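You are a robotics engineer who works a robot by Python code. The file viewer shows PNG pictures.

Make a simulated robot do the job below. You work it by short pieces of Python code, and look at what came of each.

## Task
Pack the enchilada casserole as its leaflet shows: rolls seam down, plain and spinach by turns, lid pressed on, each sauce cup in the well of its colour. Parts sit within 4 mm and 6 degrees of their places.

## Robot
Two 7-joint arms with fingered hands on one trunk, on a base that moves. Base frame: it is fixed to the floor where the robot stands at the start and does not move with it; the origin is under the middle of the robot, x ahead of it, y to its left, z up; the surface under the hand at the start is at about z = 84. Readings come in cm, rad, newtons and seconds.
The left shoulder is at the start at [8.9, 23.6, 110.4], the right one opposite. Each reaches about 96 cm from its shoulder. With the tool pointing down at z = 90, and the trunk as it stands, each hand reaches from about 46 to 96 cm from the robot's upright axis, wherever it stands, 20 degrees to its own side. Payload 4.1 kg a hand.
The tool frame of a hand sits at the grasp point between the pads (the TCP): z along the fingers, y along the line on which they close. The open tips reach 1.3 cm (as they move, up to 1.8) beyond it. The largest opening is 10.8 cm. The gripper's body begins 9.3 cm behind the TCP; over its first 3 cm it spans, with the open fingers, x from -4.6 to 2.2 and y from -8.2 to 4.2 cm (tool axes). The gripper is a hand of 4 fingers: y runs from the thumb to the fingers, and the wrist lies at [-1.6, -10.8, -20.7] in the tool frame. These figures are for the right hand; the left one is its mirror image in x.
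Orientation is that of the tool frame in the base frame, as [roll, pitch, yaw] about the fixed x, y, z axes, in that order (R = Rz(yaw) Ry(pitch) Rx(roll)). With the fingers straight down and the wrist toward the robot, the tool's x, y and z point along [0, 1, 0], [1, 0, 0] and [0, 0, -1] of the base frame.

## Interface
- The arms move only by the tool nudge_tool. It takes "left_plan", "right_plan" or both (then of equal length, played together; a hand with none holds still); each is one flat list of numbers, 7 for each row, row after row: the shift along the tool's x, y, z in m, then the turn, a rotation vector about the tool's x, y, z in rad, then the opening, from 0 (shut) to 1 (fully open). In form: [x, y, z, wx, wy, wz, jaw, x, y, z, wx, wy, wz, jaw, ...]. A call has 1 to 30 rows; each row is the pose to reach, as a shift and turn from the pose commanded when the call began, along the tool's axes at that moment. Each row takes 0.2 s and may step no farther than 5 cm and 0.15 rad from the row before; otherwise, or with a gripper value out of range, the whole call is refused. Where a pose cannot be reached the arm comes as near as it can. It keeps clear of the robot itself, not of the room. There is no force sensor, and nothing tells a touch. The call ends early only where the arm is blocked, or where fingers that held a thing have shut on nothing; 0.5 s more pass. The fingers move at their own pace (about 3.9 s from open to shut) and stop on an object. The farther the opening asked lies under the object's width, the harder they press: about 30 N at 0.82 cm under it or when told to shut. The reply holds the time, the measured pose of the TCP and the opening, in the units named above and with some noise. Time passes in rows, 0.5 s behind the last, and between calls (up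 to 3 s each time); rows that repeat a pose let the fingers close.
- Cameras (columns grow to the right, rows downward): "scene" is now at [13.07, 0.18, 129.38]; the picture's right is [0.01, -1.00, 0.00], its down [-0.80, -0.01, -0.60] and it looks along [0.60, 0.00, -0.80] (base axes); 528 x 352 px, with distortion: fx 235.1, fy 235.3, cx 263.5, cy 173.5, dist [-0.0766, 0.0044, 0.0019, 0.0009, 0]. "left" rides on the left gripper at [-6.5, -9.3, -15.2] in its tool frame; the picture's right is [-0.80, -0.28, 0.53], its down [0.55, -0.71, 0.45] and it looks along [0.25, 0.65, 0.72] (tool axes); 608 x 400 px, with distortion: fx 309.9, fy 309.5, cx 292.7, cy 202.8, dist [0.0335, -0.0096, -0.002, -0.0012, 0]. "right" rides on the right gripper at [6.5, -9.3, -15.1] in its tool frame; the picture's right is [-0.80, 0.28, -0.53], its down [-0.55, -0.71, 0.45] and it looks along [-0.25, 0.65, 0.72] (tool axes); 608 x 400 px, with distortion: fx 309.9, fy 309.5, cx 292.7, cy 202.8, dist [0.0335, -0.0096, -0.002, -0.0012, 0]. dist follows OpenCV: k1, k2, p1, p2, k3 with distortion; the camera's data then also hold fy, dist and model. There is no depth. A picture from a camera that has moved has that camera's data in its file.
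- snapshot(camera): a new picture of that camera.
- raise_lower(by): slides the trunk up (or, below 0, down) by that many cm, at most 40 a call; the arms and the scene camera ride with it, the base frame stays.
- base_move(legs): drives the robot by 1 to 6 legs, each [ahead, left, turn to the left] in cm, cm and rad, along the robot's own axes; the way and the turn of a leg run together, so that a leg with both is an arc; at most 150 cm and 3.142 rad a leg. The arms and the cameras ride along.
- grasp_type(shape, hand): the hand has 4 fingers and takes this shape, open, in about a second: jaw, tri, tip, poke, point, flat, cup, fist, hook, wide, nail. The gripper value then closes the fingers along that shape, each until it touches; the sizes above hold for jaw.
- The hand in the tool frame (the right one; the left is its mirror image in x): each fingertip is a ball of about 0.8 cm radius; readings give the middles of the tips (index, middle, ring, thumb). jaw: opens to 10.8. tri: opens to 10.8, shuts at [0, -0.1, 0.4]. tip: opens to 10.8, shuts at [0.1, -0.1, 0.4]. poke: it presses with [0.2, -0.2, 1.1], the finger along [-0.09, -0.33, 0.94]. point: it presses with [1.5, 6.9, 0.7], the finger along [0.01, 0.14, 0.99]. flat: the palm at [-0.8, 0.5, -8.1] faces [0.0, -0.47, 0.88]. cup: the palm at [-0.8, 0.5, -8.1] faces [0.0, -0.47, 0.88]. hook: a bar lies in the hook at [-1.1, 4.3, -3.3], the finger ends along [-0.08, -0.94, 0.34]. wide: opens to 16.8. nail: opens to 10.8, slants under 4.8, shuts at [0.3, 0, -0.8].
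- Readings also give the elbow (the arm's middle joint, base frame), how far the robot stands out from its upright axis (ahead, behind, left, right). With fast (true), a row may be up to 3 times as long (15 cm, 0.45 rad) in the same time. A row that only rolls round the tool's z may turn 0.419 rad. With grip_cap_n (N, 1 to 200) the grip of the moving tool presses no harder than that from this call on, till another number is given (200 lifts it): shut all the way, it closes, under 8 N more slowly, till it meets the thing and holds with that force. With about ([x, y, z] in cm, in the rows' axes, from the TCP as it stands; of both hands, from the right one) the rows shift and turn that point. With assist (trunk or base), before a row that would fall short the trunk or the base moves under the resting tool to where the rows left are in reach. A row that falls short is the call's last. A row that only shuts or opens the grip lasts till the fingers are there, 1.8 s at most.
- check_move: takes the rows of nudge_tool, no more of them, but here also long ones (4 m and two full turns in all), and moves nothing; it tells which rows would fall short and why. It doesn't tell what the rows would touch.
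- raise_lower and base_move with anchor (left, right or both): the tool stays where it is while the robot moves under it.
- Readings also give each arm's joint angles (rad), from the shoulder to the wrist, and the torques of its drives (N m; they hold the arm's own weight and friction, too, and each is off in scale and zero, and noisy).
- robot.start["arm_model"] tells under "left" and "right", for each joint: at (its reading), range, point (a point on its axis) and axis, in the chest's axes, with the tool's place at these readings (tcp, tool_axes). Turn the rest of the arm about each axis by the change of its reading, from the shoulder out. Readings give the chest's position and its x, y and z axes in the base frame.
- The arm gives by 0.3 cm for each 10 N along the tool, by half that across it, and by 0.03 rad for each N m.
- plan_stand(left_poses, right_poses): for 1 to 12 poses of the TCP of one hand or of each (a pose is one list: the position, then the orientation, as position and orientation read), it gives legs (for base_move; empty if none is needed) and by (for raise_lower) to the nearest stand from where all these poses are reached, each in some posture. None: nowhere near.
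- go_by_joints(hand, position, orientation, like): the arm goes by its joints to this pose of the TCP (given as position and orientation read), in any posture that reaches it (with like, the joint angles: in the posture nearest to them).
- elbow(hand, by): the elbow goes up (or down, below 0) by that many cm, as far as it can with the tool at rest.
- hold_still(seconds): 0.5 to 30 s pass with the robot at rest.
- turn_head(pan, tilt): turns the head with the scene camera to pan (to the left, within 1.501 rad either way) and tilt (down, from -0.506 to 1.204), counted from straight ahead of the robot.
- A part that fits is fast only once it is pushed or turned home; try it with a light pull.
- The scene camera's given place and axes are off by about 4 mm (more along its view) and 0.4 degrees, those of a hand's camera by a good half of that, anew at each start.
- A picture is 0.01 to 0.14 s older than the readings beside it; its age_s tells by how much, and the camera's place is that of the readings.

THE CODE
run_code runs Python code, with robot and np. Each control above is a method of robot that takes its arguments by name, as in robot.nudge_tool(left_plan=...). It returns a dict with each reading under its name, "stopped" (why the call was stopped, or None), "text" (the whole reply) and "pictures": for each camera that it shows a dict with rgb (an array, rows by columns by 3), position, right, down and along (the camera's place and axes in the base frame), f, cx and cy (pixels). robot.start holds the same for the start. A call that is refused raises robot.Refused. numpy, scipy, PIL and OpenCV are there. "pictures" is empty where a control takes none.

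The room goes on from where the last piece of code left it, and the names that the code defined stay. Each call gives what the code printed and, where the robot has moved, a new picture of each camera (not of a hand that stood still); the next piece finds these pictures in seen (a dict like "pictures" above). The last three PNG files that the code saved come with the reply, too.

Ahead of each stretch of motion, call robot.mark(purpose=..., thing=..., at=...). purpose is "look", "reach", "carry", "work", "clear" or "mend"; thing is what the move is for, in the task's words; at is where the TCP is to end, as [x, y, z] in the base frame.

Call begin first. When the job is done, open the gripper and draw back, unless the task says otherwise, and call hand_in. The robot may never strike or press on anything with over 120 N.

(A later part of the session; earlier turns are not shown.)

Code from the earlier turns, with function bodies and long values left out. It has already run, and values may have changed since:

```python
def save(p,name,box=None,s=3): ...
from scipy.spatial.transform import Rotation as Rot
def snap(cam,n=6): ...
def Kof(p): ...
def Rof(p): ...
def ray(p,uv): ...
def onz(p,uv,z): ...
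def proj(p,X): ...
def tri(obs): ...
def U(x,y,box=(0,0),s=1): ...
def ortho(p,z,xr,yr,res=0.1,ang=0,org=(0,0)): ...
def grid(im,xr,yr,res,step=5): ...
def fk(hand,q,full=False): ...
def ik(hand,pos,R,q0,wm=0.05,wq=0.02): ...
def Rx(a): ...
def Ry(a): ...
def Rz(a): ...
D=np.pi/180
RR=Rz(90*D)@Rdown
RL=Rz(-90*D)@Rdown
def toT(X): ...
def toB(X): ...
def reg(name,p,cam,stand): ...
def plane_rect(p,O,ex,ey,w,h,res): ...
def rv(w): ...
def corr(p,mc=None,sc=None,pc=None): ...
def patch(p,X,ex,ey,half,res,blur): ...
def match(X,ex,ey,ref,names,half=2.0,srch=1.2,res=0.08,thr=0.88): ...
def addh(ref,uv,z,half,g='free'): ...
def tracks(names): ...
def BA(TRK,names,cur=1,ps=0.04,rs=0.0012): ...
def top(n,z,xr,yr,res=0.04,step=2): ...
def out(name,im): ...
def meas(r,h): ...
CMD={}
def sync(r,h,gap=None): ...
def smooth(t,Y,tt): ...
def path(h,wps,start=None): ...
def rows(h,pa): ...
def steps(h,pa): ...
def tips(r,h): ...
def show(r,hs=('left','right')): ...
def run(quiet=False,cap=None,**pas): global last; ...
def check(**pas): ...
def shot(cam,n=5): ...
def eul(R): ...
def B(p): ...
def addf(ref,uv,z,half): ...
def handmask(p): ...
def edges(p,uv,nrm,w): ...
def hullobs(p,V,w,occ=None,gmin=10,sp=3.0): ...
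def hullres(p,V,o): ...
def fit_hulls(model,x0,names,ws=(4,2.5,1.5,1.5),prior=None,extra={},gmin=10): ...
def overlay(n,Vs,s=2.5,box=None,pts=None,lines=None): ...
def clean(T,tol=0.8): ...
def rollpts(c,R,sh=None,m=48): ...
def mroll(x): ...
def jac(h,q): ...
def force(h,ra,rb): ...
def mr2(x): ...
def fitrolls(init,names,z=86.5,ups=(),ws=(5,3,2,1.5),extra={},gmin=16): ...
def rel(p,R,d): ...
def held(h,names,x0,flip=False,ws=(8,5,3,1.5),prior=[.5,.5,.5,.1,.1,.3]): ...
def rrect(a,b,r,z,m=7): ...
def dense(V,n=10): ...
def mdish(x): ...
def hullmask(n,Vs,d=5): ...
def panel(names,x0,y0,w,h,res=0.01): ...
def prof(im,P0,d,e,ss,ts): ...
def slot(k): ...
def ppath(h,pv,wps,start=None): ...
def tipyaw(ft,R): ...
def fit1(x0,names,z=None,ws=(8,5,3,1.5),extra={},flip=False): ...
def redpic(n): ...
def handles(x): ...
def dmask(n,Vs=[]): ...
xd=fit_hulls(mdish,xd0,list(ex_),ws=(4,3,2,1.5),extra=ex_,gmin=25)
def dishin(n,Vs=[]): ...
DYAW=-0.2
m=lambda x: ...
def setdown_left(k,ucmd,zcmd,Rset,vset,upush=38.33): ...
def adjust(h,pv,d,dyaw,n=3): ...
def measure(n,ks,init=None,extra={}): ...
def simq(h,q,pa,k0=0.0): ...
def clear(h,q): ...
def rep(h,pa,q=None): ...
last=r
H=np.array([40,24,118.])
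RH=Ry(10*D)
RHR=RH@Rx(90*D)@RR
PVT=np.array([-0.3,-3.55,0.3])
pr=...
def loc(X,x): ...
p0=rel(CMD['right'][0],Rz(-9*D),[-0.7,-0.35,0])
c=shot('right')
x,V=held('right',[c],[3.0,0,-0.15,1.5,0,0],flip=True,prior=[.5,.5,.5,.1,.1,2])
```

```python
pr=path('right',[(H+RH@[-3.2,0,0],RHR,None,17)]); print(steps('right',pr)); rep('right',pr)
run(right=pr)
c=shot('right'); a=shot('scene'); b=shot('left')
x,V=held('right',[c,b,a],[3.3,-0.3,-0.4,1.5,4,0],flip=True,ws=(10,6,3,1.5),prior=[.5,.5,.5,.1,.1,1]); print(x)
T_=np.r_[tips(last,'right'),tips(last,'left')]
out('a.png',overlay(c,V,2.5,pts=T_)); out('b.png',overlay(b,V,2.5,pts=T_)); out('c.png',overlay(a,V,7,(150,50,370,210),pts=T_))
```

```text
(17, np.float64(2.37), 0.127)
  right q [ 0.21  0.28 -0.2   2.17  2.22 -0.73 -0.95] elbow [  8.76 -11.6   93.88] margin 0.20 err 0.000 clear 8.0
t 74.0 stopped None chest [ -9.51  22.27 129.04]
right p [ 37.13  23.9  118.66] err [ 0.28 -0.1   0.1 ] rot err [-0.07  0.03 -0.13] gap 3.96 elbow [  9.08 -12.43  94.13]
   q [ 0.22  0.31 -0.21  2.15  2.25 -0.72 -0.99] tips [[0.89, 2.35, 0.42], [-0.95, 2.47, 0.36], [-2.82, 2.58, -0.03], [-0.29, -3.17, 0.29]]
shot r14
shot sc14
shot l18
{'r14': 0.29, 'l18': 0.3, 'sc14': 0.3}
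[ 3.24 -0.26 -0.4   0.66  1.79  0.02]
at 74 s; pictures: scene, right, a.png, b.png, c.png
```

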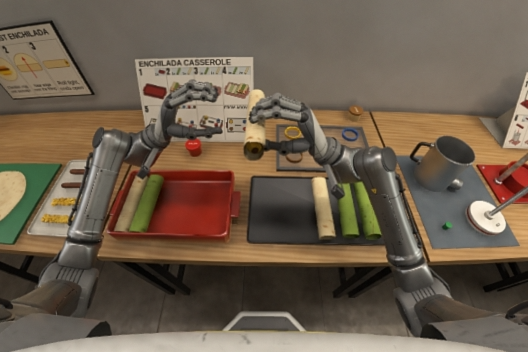

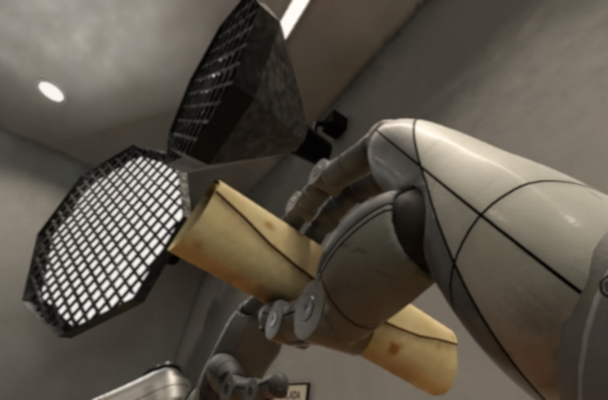

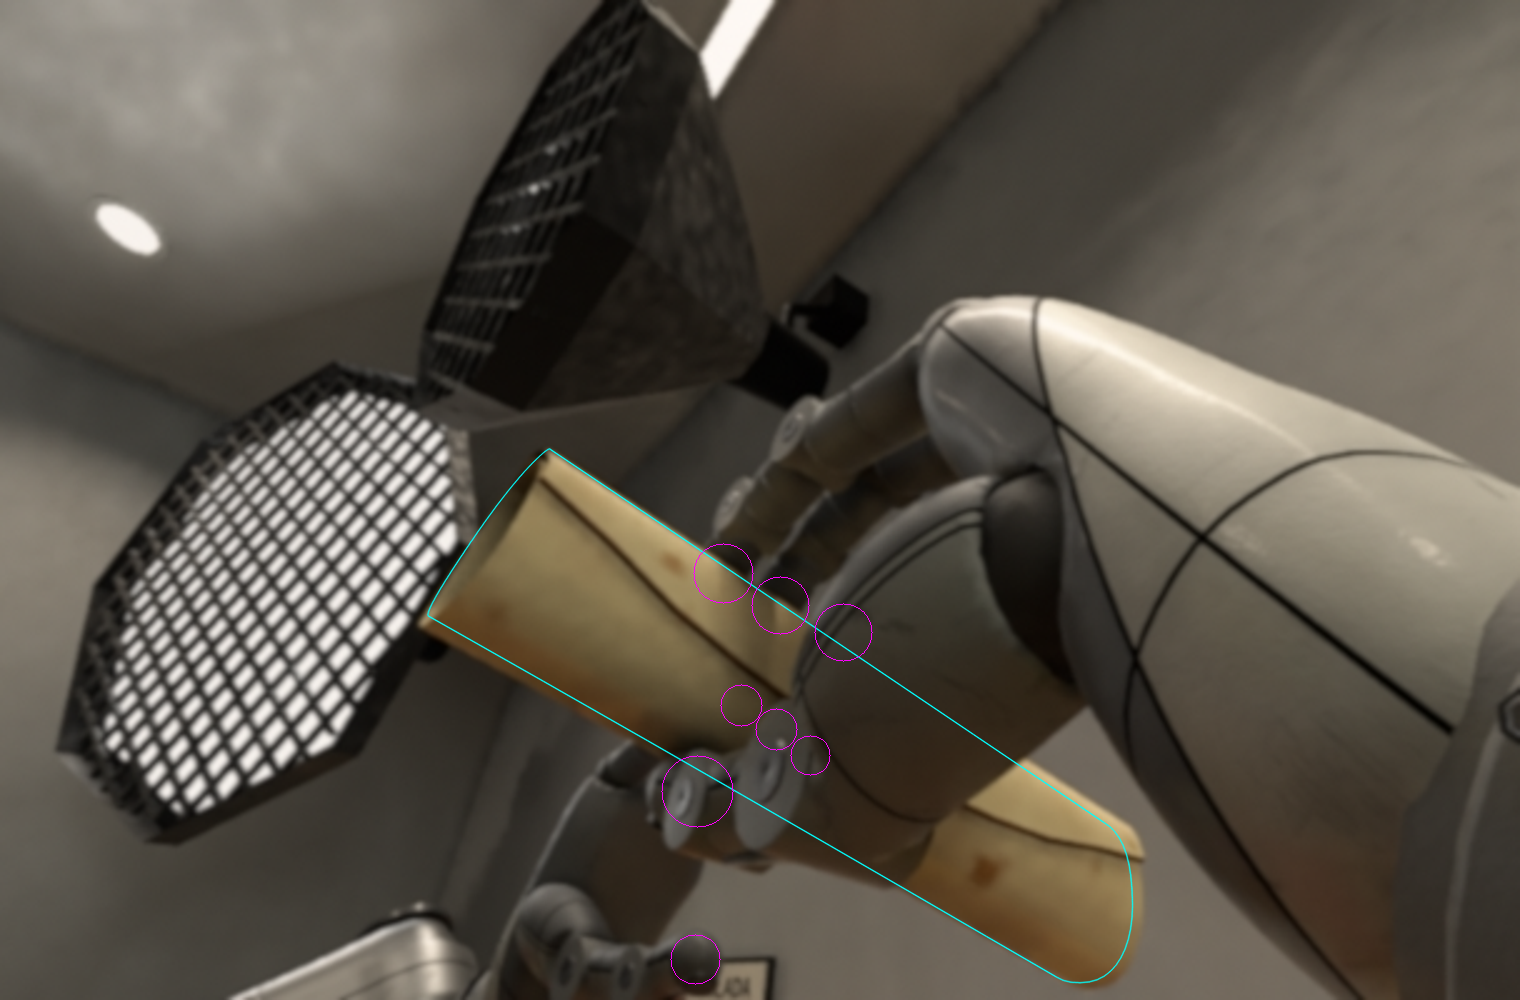

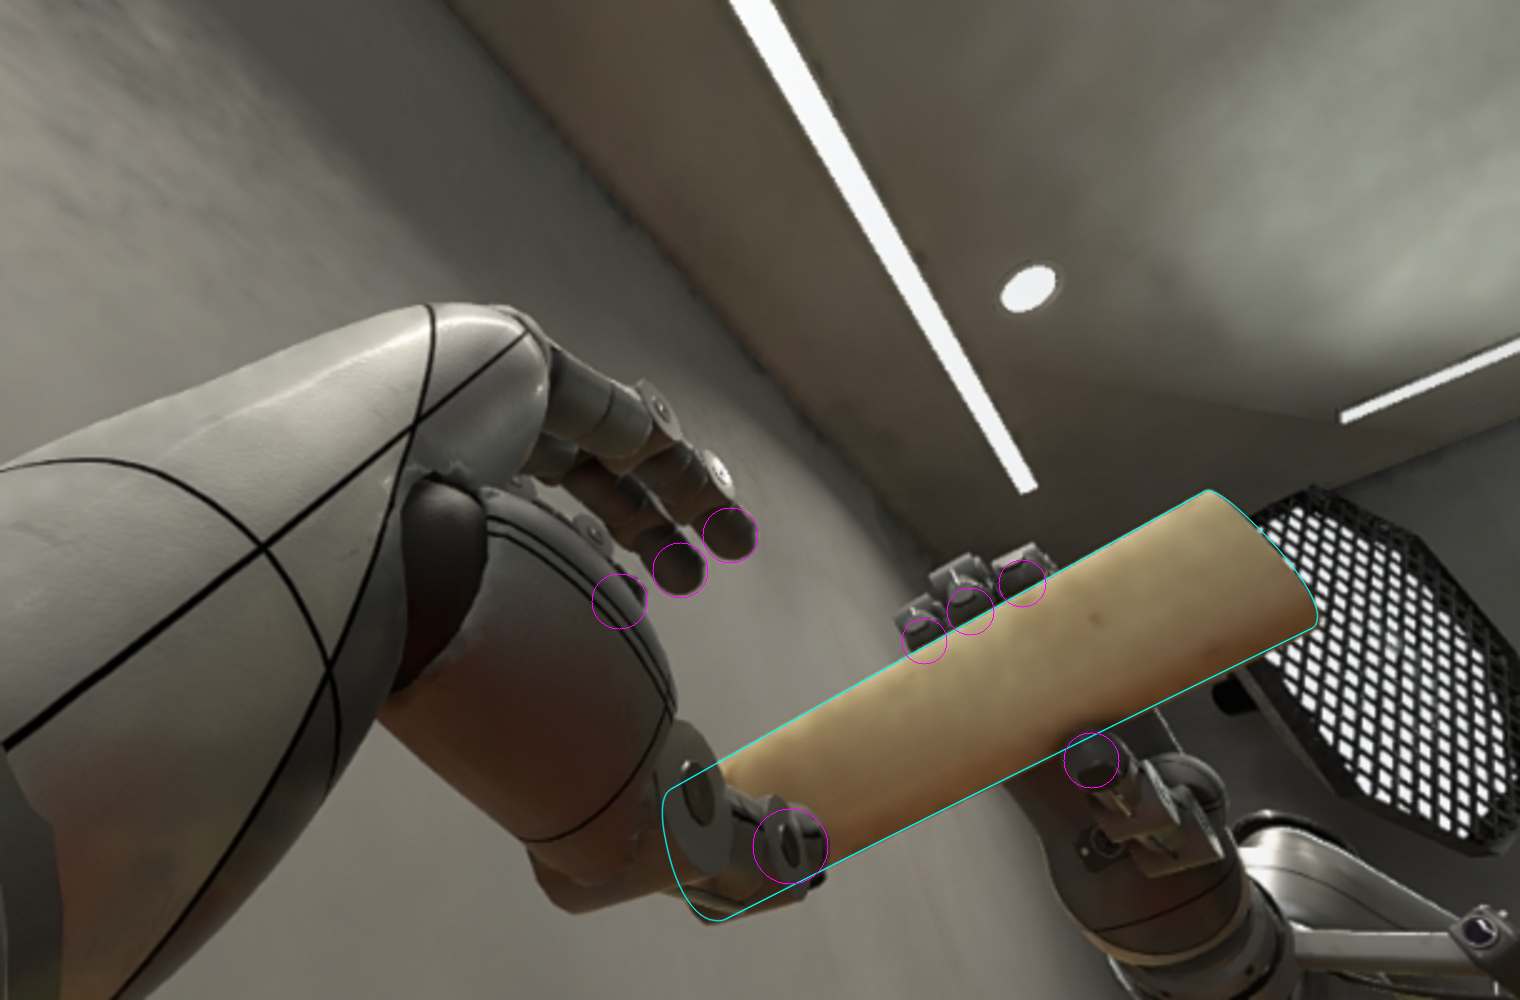

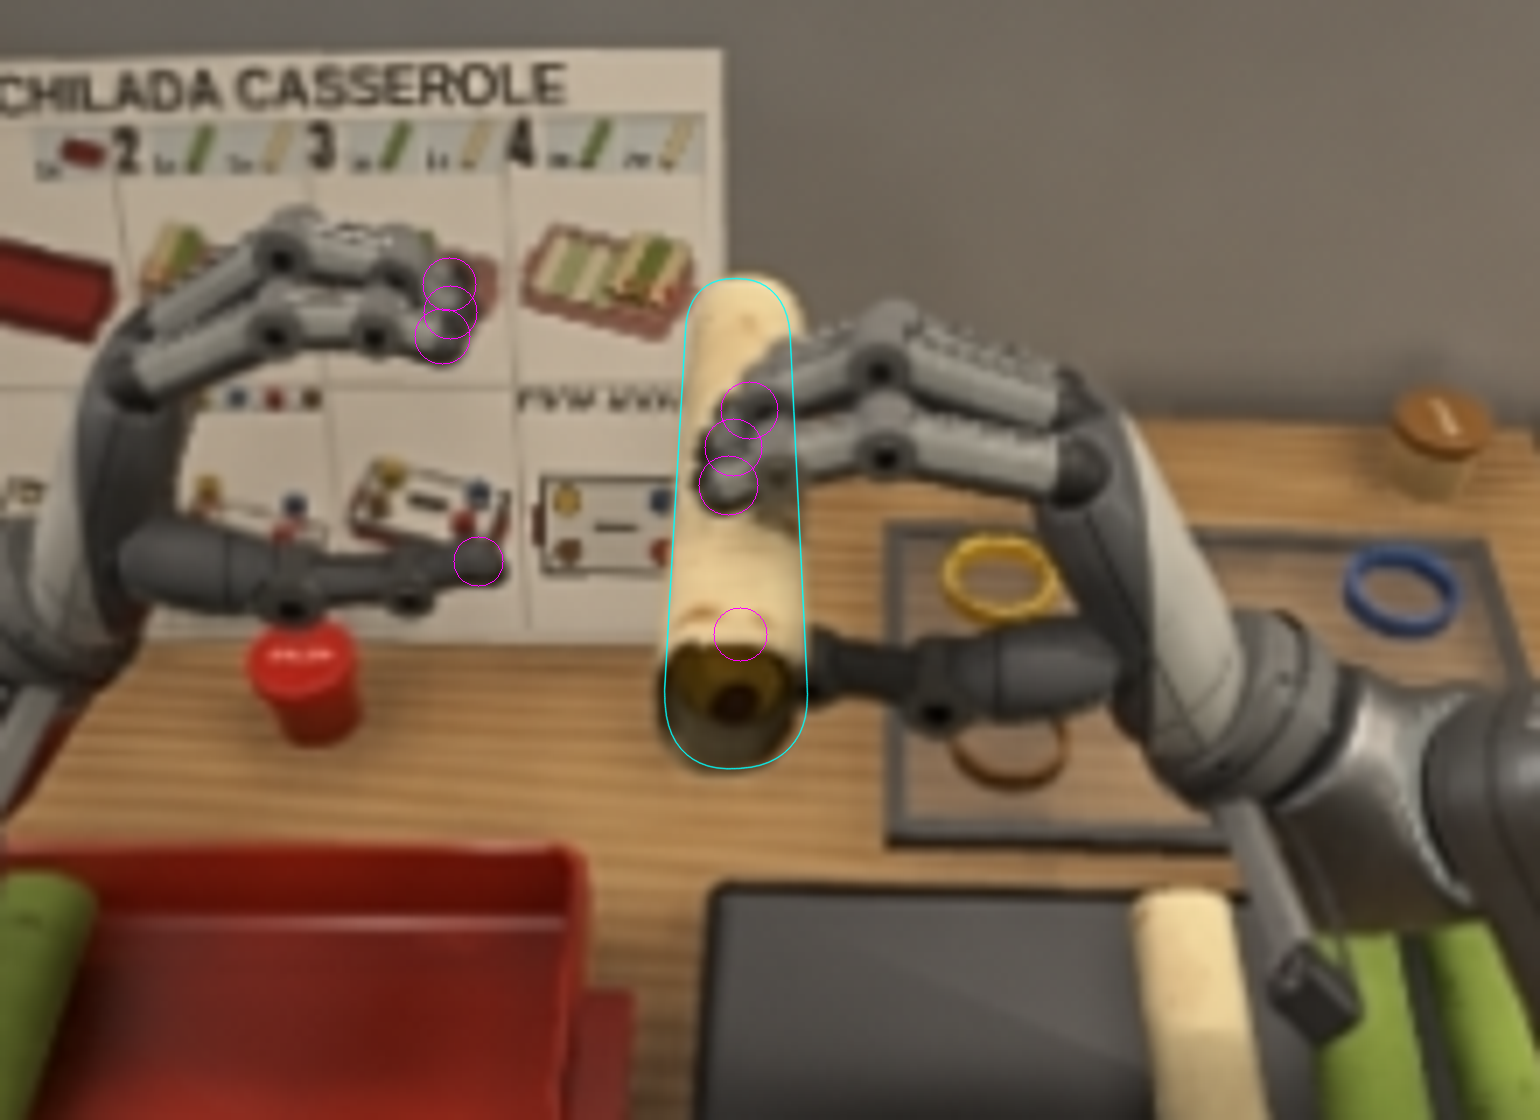

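```python
def rollpose(h,x,flip,r=None):
    p,R=meas(r or last,h); Rn=R@(RL if h=='left' else RR).T
    return p+Rn@x[:3],Rn@Rz(x[3]*D)@Ry(x[4]*D)@Rx(x[5]*D+np.pi*flip)
x[4]=1.2
Cc,Rr=rollpose('right',x,True); print(Cc,Rot.from_matrix(Rr@(RH@Rx(-90*D)).T).as_rotvec()/D)
Rn=Rr@Rz(0.8*D); tl=Cc+Rr@[2.7,-0.05,-0.1]
robot.mark(purpose='reach',thing='plain roll in the right hand',at=B(tl))
pl=path('left',[(tl+Rr@[0,0,3],Rn@RL,None,3),(tl,None,5.8,4)]); check(left=pl)
```

```text
[ 40.27  24.29 117.84] [ 0.16 -0.63  1.05]
left (7, np.float64(2.34), 0.008)
every row is in reach
left fingertips at the last pose, as now bent (base frame): [[48.3, 7.8, 121.6], [49.9, 7.2, 121.2], [51.8, 6.9, 120.9], [48.1, 7.9, 113.3]]
at 74 s; pictures: scene
```

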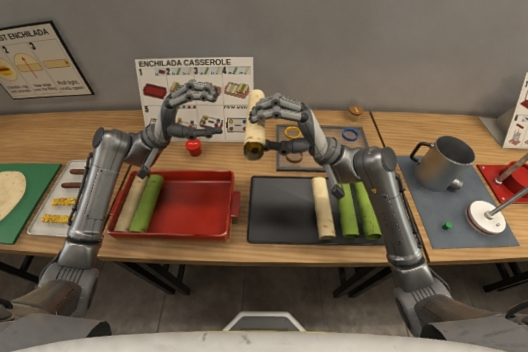

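```python
run(left=pl)
a=shot('scene'); b=shot('left')
x,V=held('left',[b],[-2.7,0.05,0.1,-0.8,0,0]); print(x)
T_=np.r_[tips(last,'right'),tips(last,'left')]; print(T_)
out('b.png',overlay(b,V,2.5,pts=T_)); out('c.png',overlay(a,V,9,(180,60,350,190),pts=T_))
```

```text
t 75.9 stopped None chest [ -9.5   22.23 129.05]
left p [ 42.89  24.2  117.33] err [-0.05 -0.04 -0.12] rot err [-0.25  0.02 -0.17] gap 5.82 elbow [12.28 58.19 95.64]
   q [ 0.31  0.36 -0.13  1.94  2.42 -0.84 -1.1 ] tips [[-0.87, 3.6, 0.44], [0.93, 3.74, 0.32], [2.81, 3.68, -0.06], [0.41, -3.77, 0.26]]
shot sc15
shot l19
{'l19': 0.09}
[-2.54  0.11  0.2  -1.64  0.86 -1.78]
[[ 36.68  24.29 121.15]
 [ 38.51  24.22 120.94]
 [ 40.22  23.86 120.76]
 [ 36.87  24.15 115.51]
 [ 42.68  23.76 121.03]
 [ 44.47  23.91 120.85]
 [ 46.31  24.32 120.45]
 [ 42.63  23.93 113.55]]
at 76 s; pictures: scene, left, b.png, c.png
```

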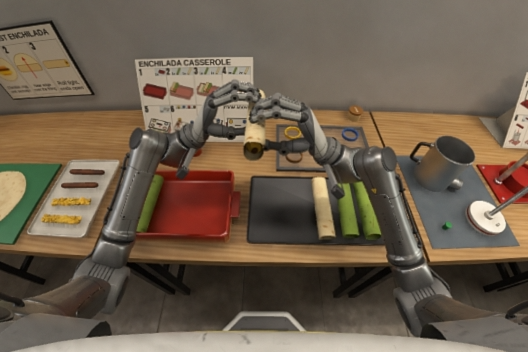

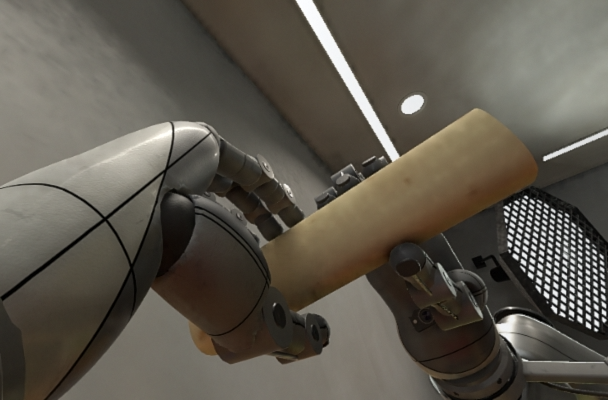

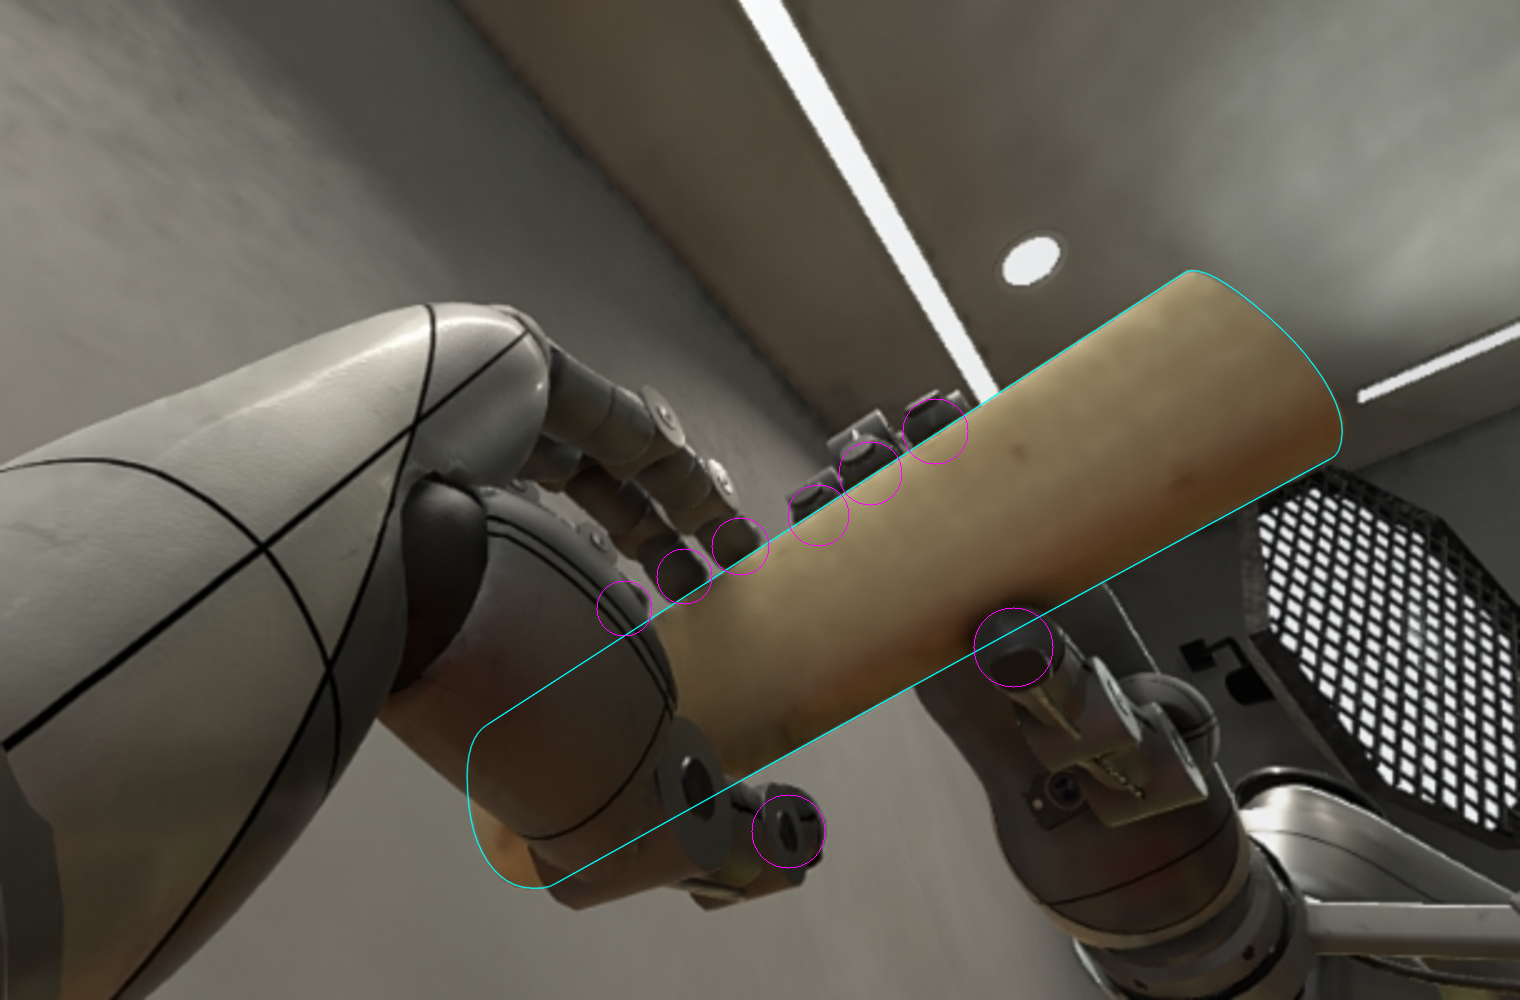

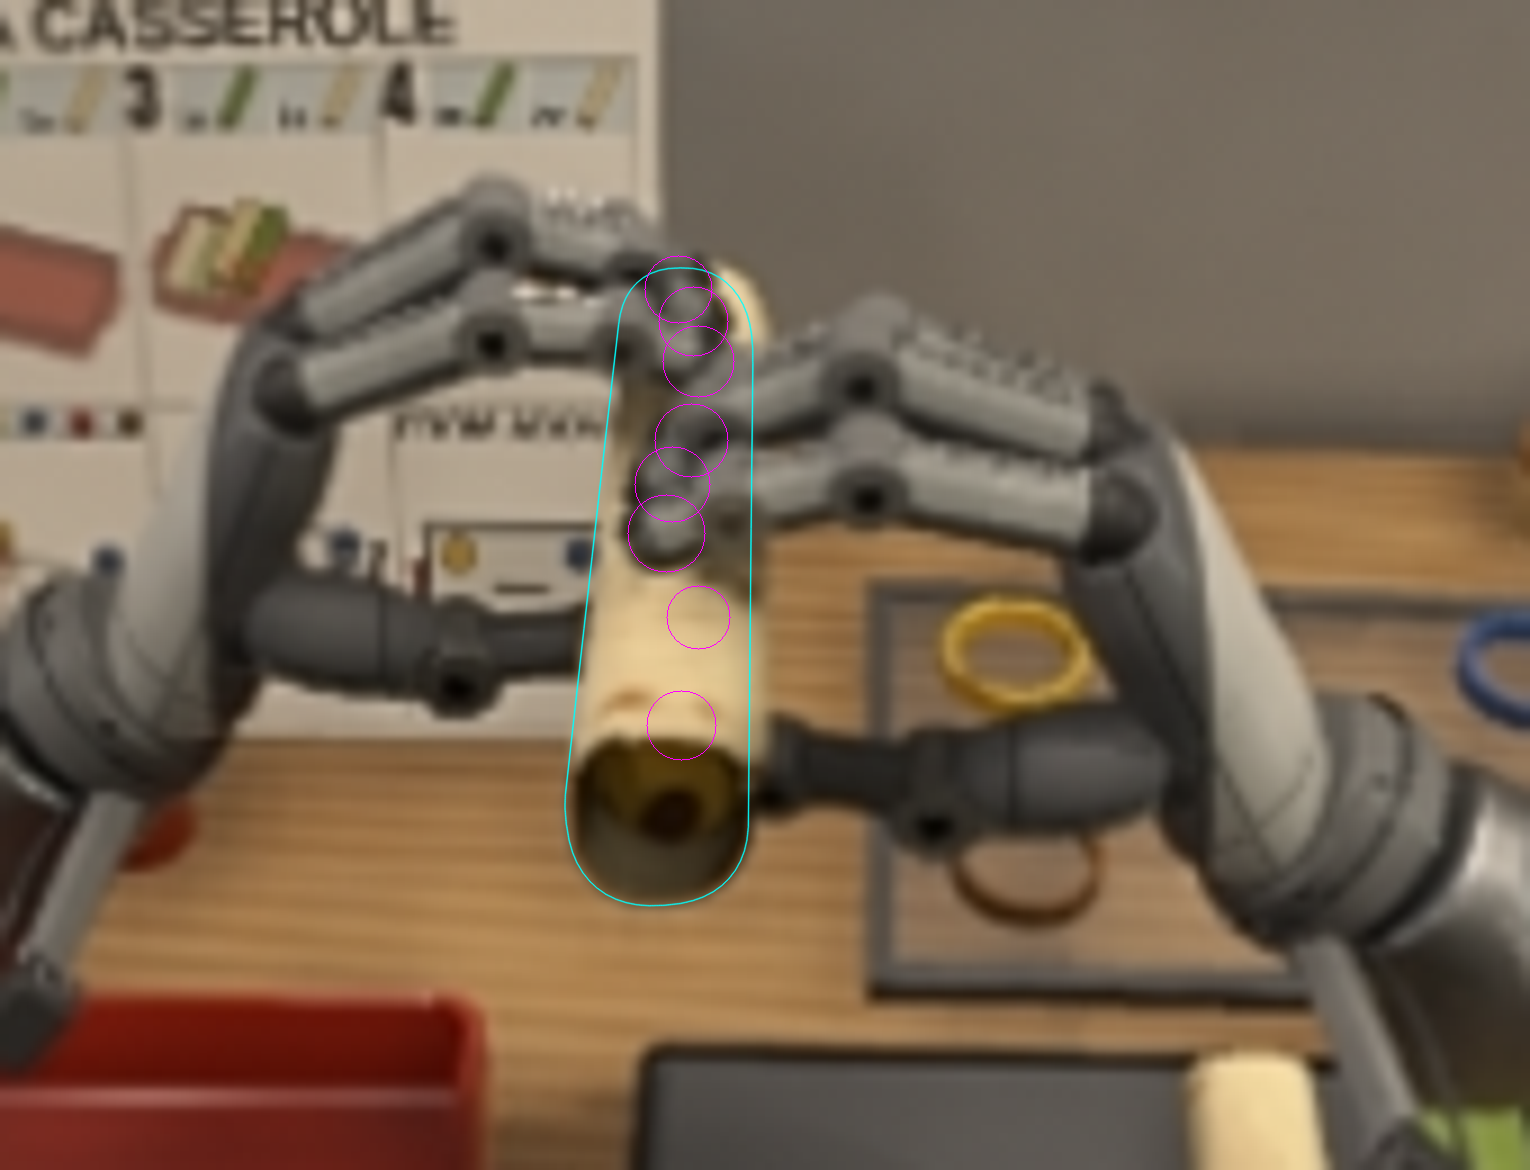

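```python
run(left=path('left',[(None,None,0,1)]),cap=15)
assert 3.7<last['left_finger_gap']<4.6
robot.mark(purpose='clear',thing='plain roll',at=B(CMD['right'][0]+[0,-5,0]))
p0=CMD['right'][0]
run(right=path('right',[(None,None,6.0,1),(p0+[0,-4,0],None,None,3)]))
a=shot('scene'); b=shot('left'); print(last['left_finger_gap'],last['left_fingertips'])
x,V=held('left',[b],[-2.6,0.2,0.1,-1.5,0.5,0]); print(x); XH3=x
out('b.png',overlay(b,V,2.5)); out('c.png',overlay(a,V,9,(180,60,350,190)))
```

```text
t 77.4 stopped None chest [ -9.51  22.23 129.05]
left p [ 42.9   24.22 117.32] err [-0.04 -0.02 -0.13] rot err [-0.2   0.03 -0.06] gap 4.09 elbow [12.28 58.19 95.64]
   q [ 0.31  0.36 -0.13  1.94  2.42 -0.84 -1.1 ] tips [[-0.96, 2.73, 0.32], [0.91, 2.84, 0.39], [2.74, 2.77, 0.02], [0.15, -3.03, 0.32]]
t 79.7 stopped None chest [ -9.5   22.22 129.05]
right p [ 37.05  20.04 118.53] err [ 0.2   0.04 -0.03] rot err [-0.12  0.08 -0.24] gap 5.98 elbow [  7.77 -13.86  94.16]
   q [ 0.19  0.34 -0.12  2.15  2.31 -0.79 -0.97] tips [[0.9, 3.8, 0.43], [-1.06, 3.76, 0.42], [-2.83, 3.8, 0.05], [-0.35, -3.82, 0.29]]
shot sc16
shot l20
3.98 [[-0.82, 2.72, 0.53], [0.98, 2.82, 0.39], [2.74, 2.77, 0.02], [0.15, -3.03, 0.32]]
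{'l20': 0.11}
[-2.52  0.21  0.18 -1.26  0.66 -1.48]
at 80 s; pictures: scene, right, left, b.png, c.png
```

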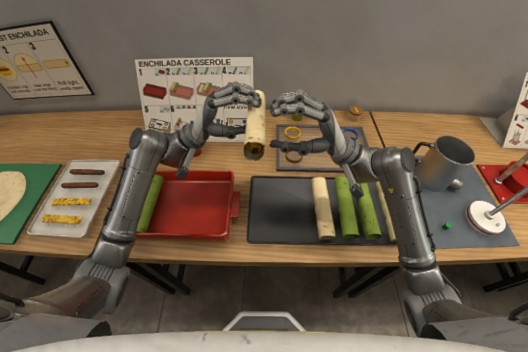

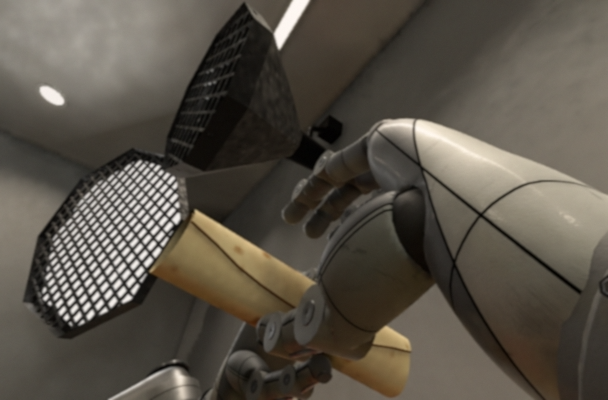

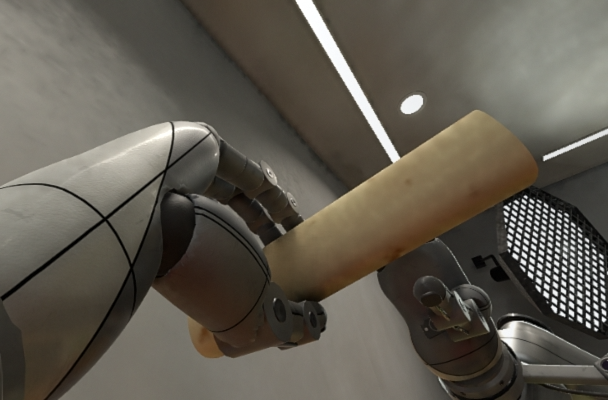

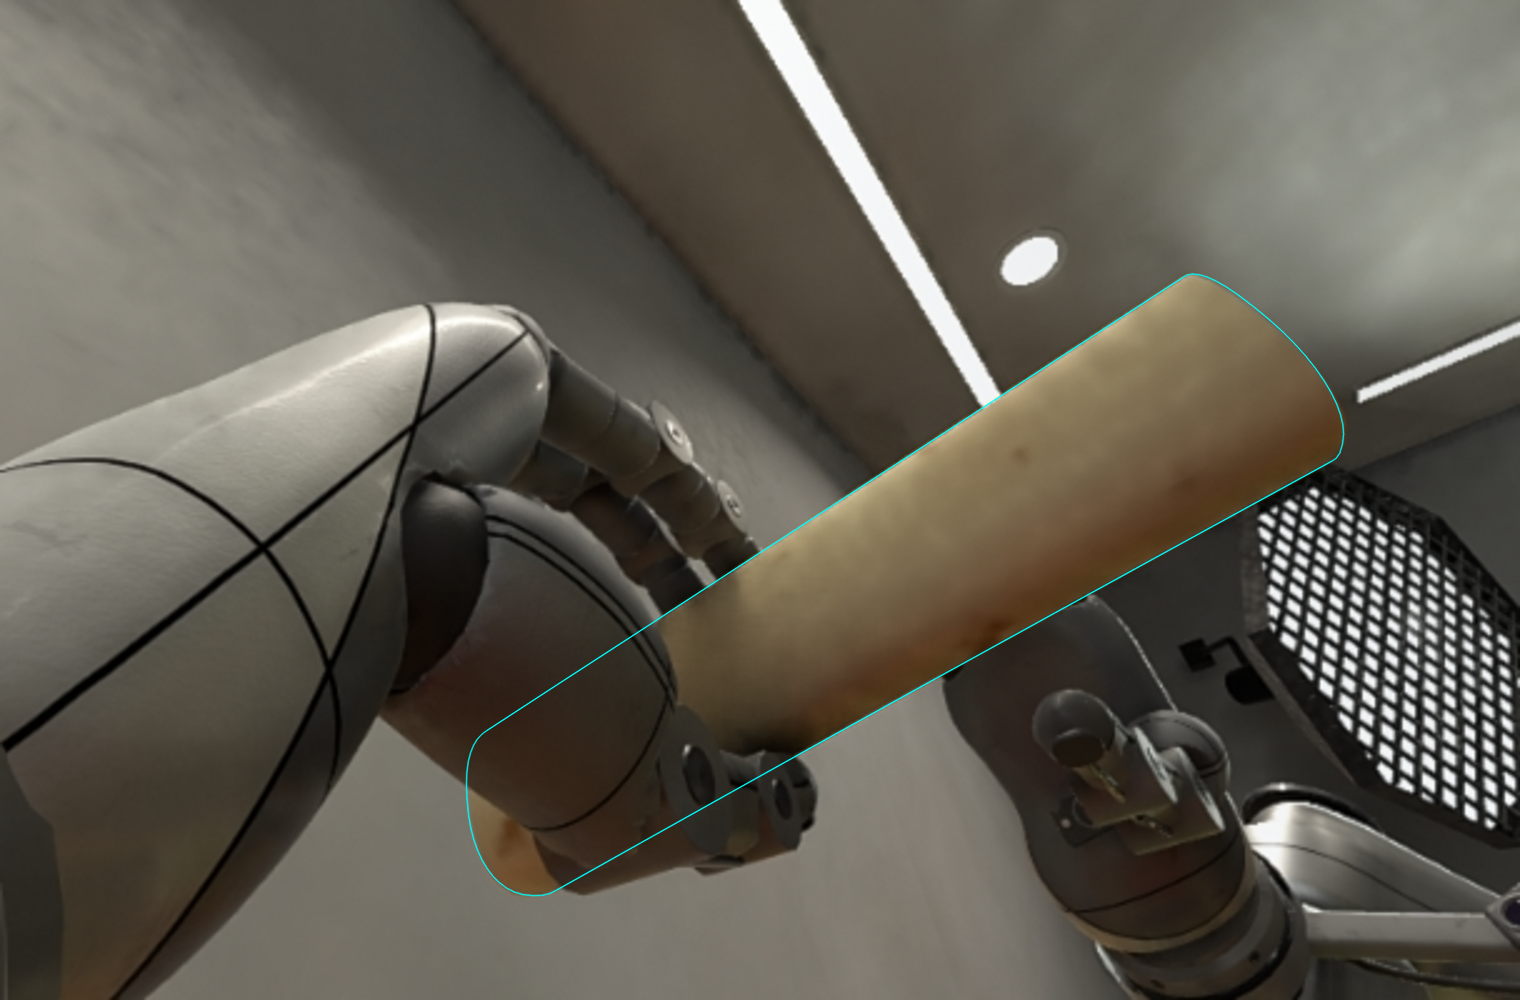

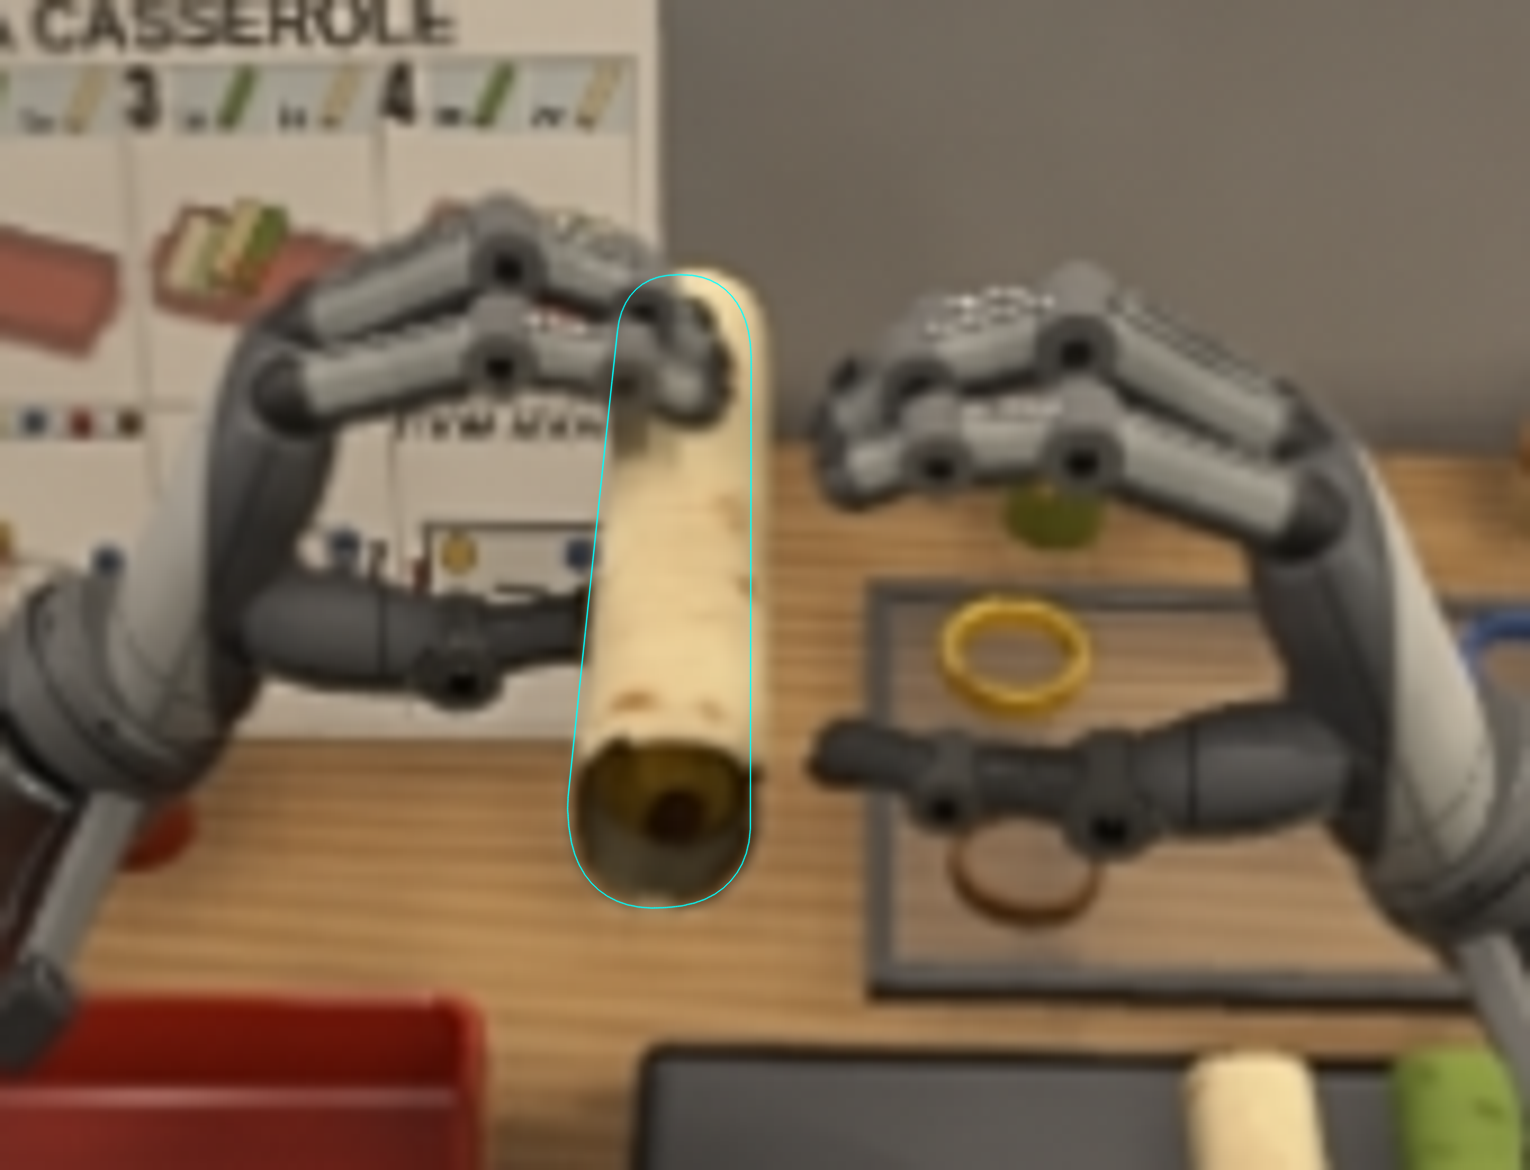

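```python
robot.mark(purpose='carry',thing='plain roll, seam down',at=B((40.95,51.1,86.6)))
pl=path('left',[((40.95,50.8,93.2),Rz(1.1*D)@RL,None,18)])
pr=path('right',[((37.4,4.8,93),Rz(-1.5*D)@RR,5.4,18)])
print(steps('left',pl),steps('right',pr)); rep('left',pl); rep('right',pr)
run(left=pl,right=pr)
b=shot('left'); x,V=held('left',[b],XH3+[0,0,-.1,0,-2,0]); print(x,V[0].mean(0)); print(dishin(b,V))
out('a.png',overlay(b,V+[rollpts(slot(j),Rz(DYAW*D)) for j in (1,2)],2.5,pts=tips(last,'left')))
c=shot('right'); x2,V2=fitrolls([[37.95,4.62,-0.3],[38.3,-2.58,-2.9]],[c]); print(x2); print(tips(last,'right'))
out('b.png',overlay(c,V2+V,2.5,pts=tips(last,'right')))
```

```text
(18, np.float64(2.75), 0.12) (18, np.float64(2.27), 0.12)
  left q [ 0.4   1.06 -0.45  2.03  1.63 -1.3  -0.83] elbow [ 11.59  77.7  112.9 ] margin 0.47 err 0.000 clear 5.9
  right q [ 0.46  0.94 -0.62  2.24  1.38 -1.24 -0.5 ] elbow [ 14.34 -30.4  109.66] margin 0.28 err 0.000 clear 8.6
t 83.8 stopped None chest [ -9.49  22.27 129.05]
left p [40.86 50.63 93.  ] err [-0.09 -0.17 -0.2 ] rot err [-0.03 -0.06  0.05] gap 3.98 elbow [ 12.14  78.75 115.03]
   q [ 0.44  1.12 -0.54  2.04  1.66 -1.21 -0.84] tips [[-0.82, 2.72, 0.53], [1.08, 2.72, 0.39], [2.74, 2.77, 0.02], [0.15, -3.03, 0.32]]
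right p [37.47  4.72 92.96] err [ 0.07 -0.08 -0.04] rot err [ 0.38  0.22 -0.48] gap 5.47 elbow [ 14.84 -30.97 111.04]
   q [ 0.48  0.97 -0.67  2.23  1.39 -1.19 -0.5 ] tips [[0.86, 3.54, 0.39], [-1.0, 3.48, 0.36], [-2.77, 3.63, 0.04], [-0.31, -3.52, 0.25]]
shot l21
{'l21': 0.12}
[-2.73  0.16 -0.02 -0.91 -1.7  -1.24] [38.13 50.73 92.97]
Traceback (most recent call last):
  File "code52", line 7, in <module>
    b=shot('left'); x,V=held('left',[b],XH3+[0,0,-.1,0,-2,0]); print(x,V[0].mean(0)); print(dishin(b,V))
                                                                                            ~~~~~~^^^^^
  File "code32", line 20, in dishin
    return fit_hulls(lambda y:mdish(np.r_[y[:3],xd[3:6],xd[6]+y[3],xd[7]]),np.r_[xd[:3],0],[redpic(n)],ws=(6,4,2,1.5),extra={n+'R':dmask(n,Vs)},gmin=25,prior=np.array([.5,.5,.5,3]))
  File "code14", line 57, in fit_hulls
    x=least_squares(f,x).x
      ~~~~~~~~~~~~~^^^^^
  File "code14", line 54, in f
    Vs=model(y); r=np.concatenate([hullres(p,Vs[k],o) for p,k,o in O])
                   ~~~~~~~~~~~~~~^^^^^^^^^^^^^^^^^^^^^^^^^^^^^^^^^^^^^
ValueError: need at least one array to concatenate
at 84 s; pictures: scene, right, left
```

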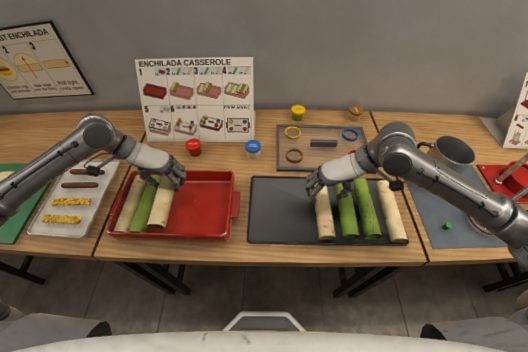

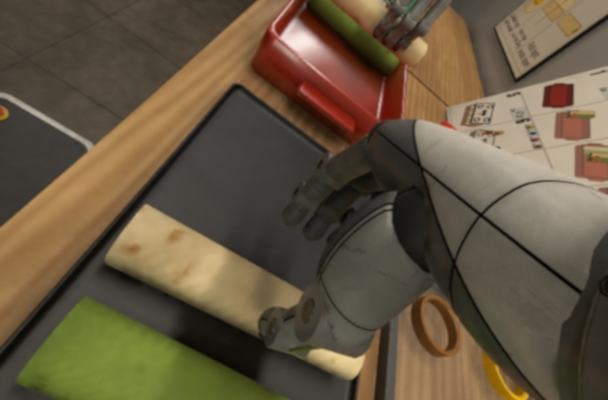

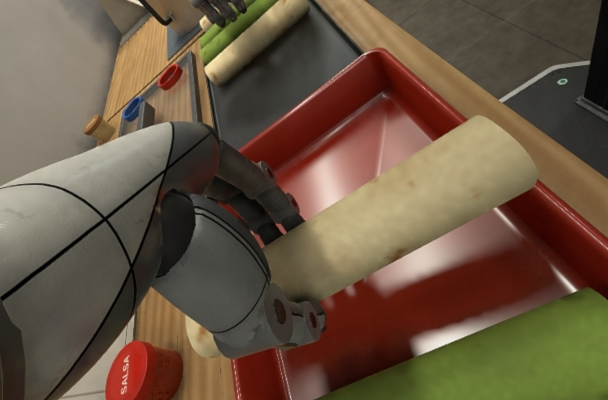

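```python
def proj(p,X):
    X=np.array(X,float).reshape(-1,3); c=(X-p['position'])@Rof(p).T
    x=c[:,0]/c[:,2]; y=c[:,1]/c[:,2]; r2=np.minimum(x*x+y*y,3.0); k1,k2,p1,p2,k3=p['dist']
    f=1+k1*r2+k2*r2**2+k3*r2**3; w=r2/np.maximum(x*x+y*y,1e-12)
    xd=x*f+w*2*p1*x*y+p2*(r2+2*w*x*x); yd=y*f+p1*(r2+2*w*y*y)+w*2*p2*x*y
    o=np.c_[p['f']*xd+p['cx'],p['fy']*yd+p['cy']]
    o[c[:,2]<=0.5]=-1e4
    return o
print(dishin(b,V))
out('a.png',overlay(b,V+[rollpts(slot(j),Rz(DYAW*D)) for j in (2,)]+mdish(xd),2.5,pts=tips(last,'left')))
c=shot('right'); x2,V2=fitrolls([[37.95,4.62,-0.3],[38.3,-2.58,-2.9]],[c]); print(x2); print(tips(last,'right'))
out('b.png',overlay(c,V2+V,2.5,pts=tips(last,'right')))
```

```text
{'l21R': 0.06}
[38.31 48.8  -0.1  -0.03]
shot r15
{'r15': 0.25}
[[38.06  4.53 -0.24]
 [38.44 -2.59 -2.71]]
[[36.73  8.29 92.6 ]
 [38.58  8.16 92.62]
 [40.36  8.25 92.93]
 [37.65  1.19 92.69]]
at 84 s; pictures: a.png, b.png
```

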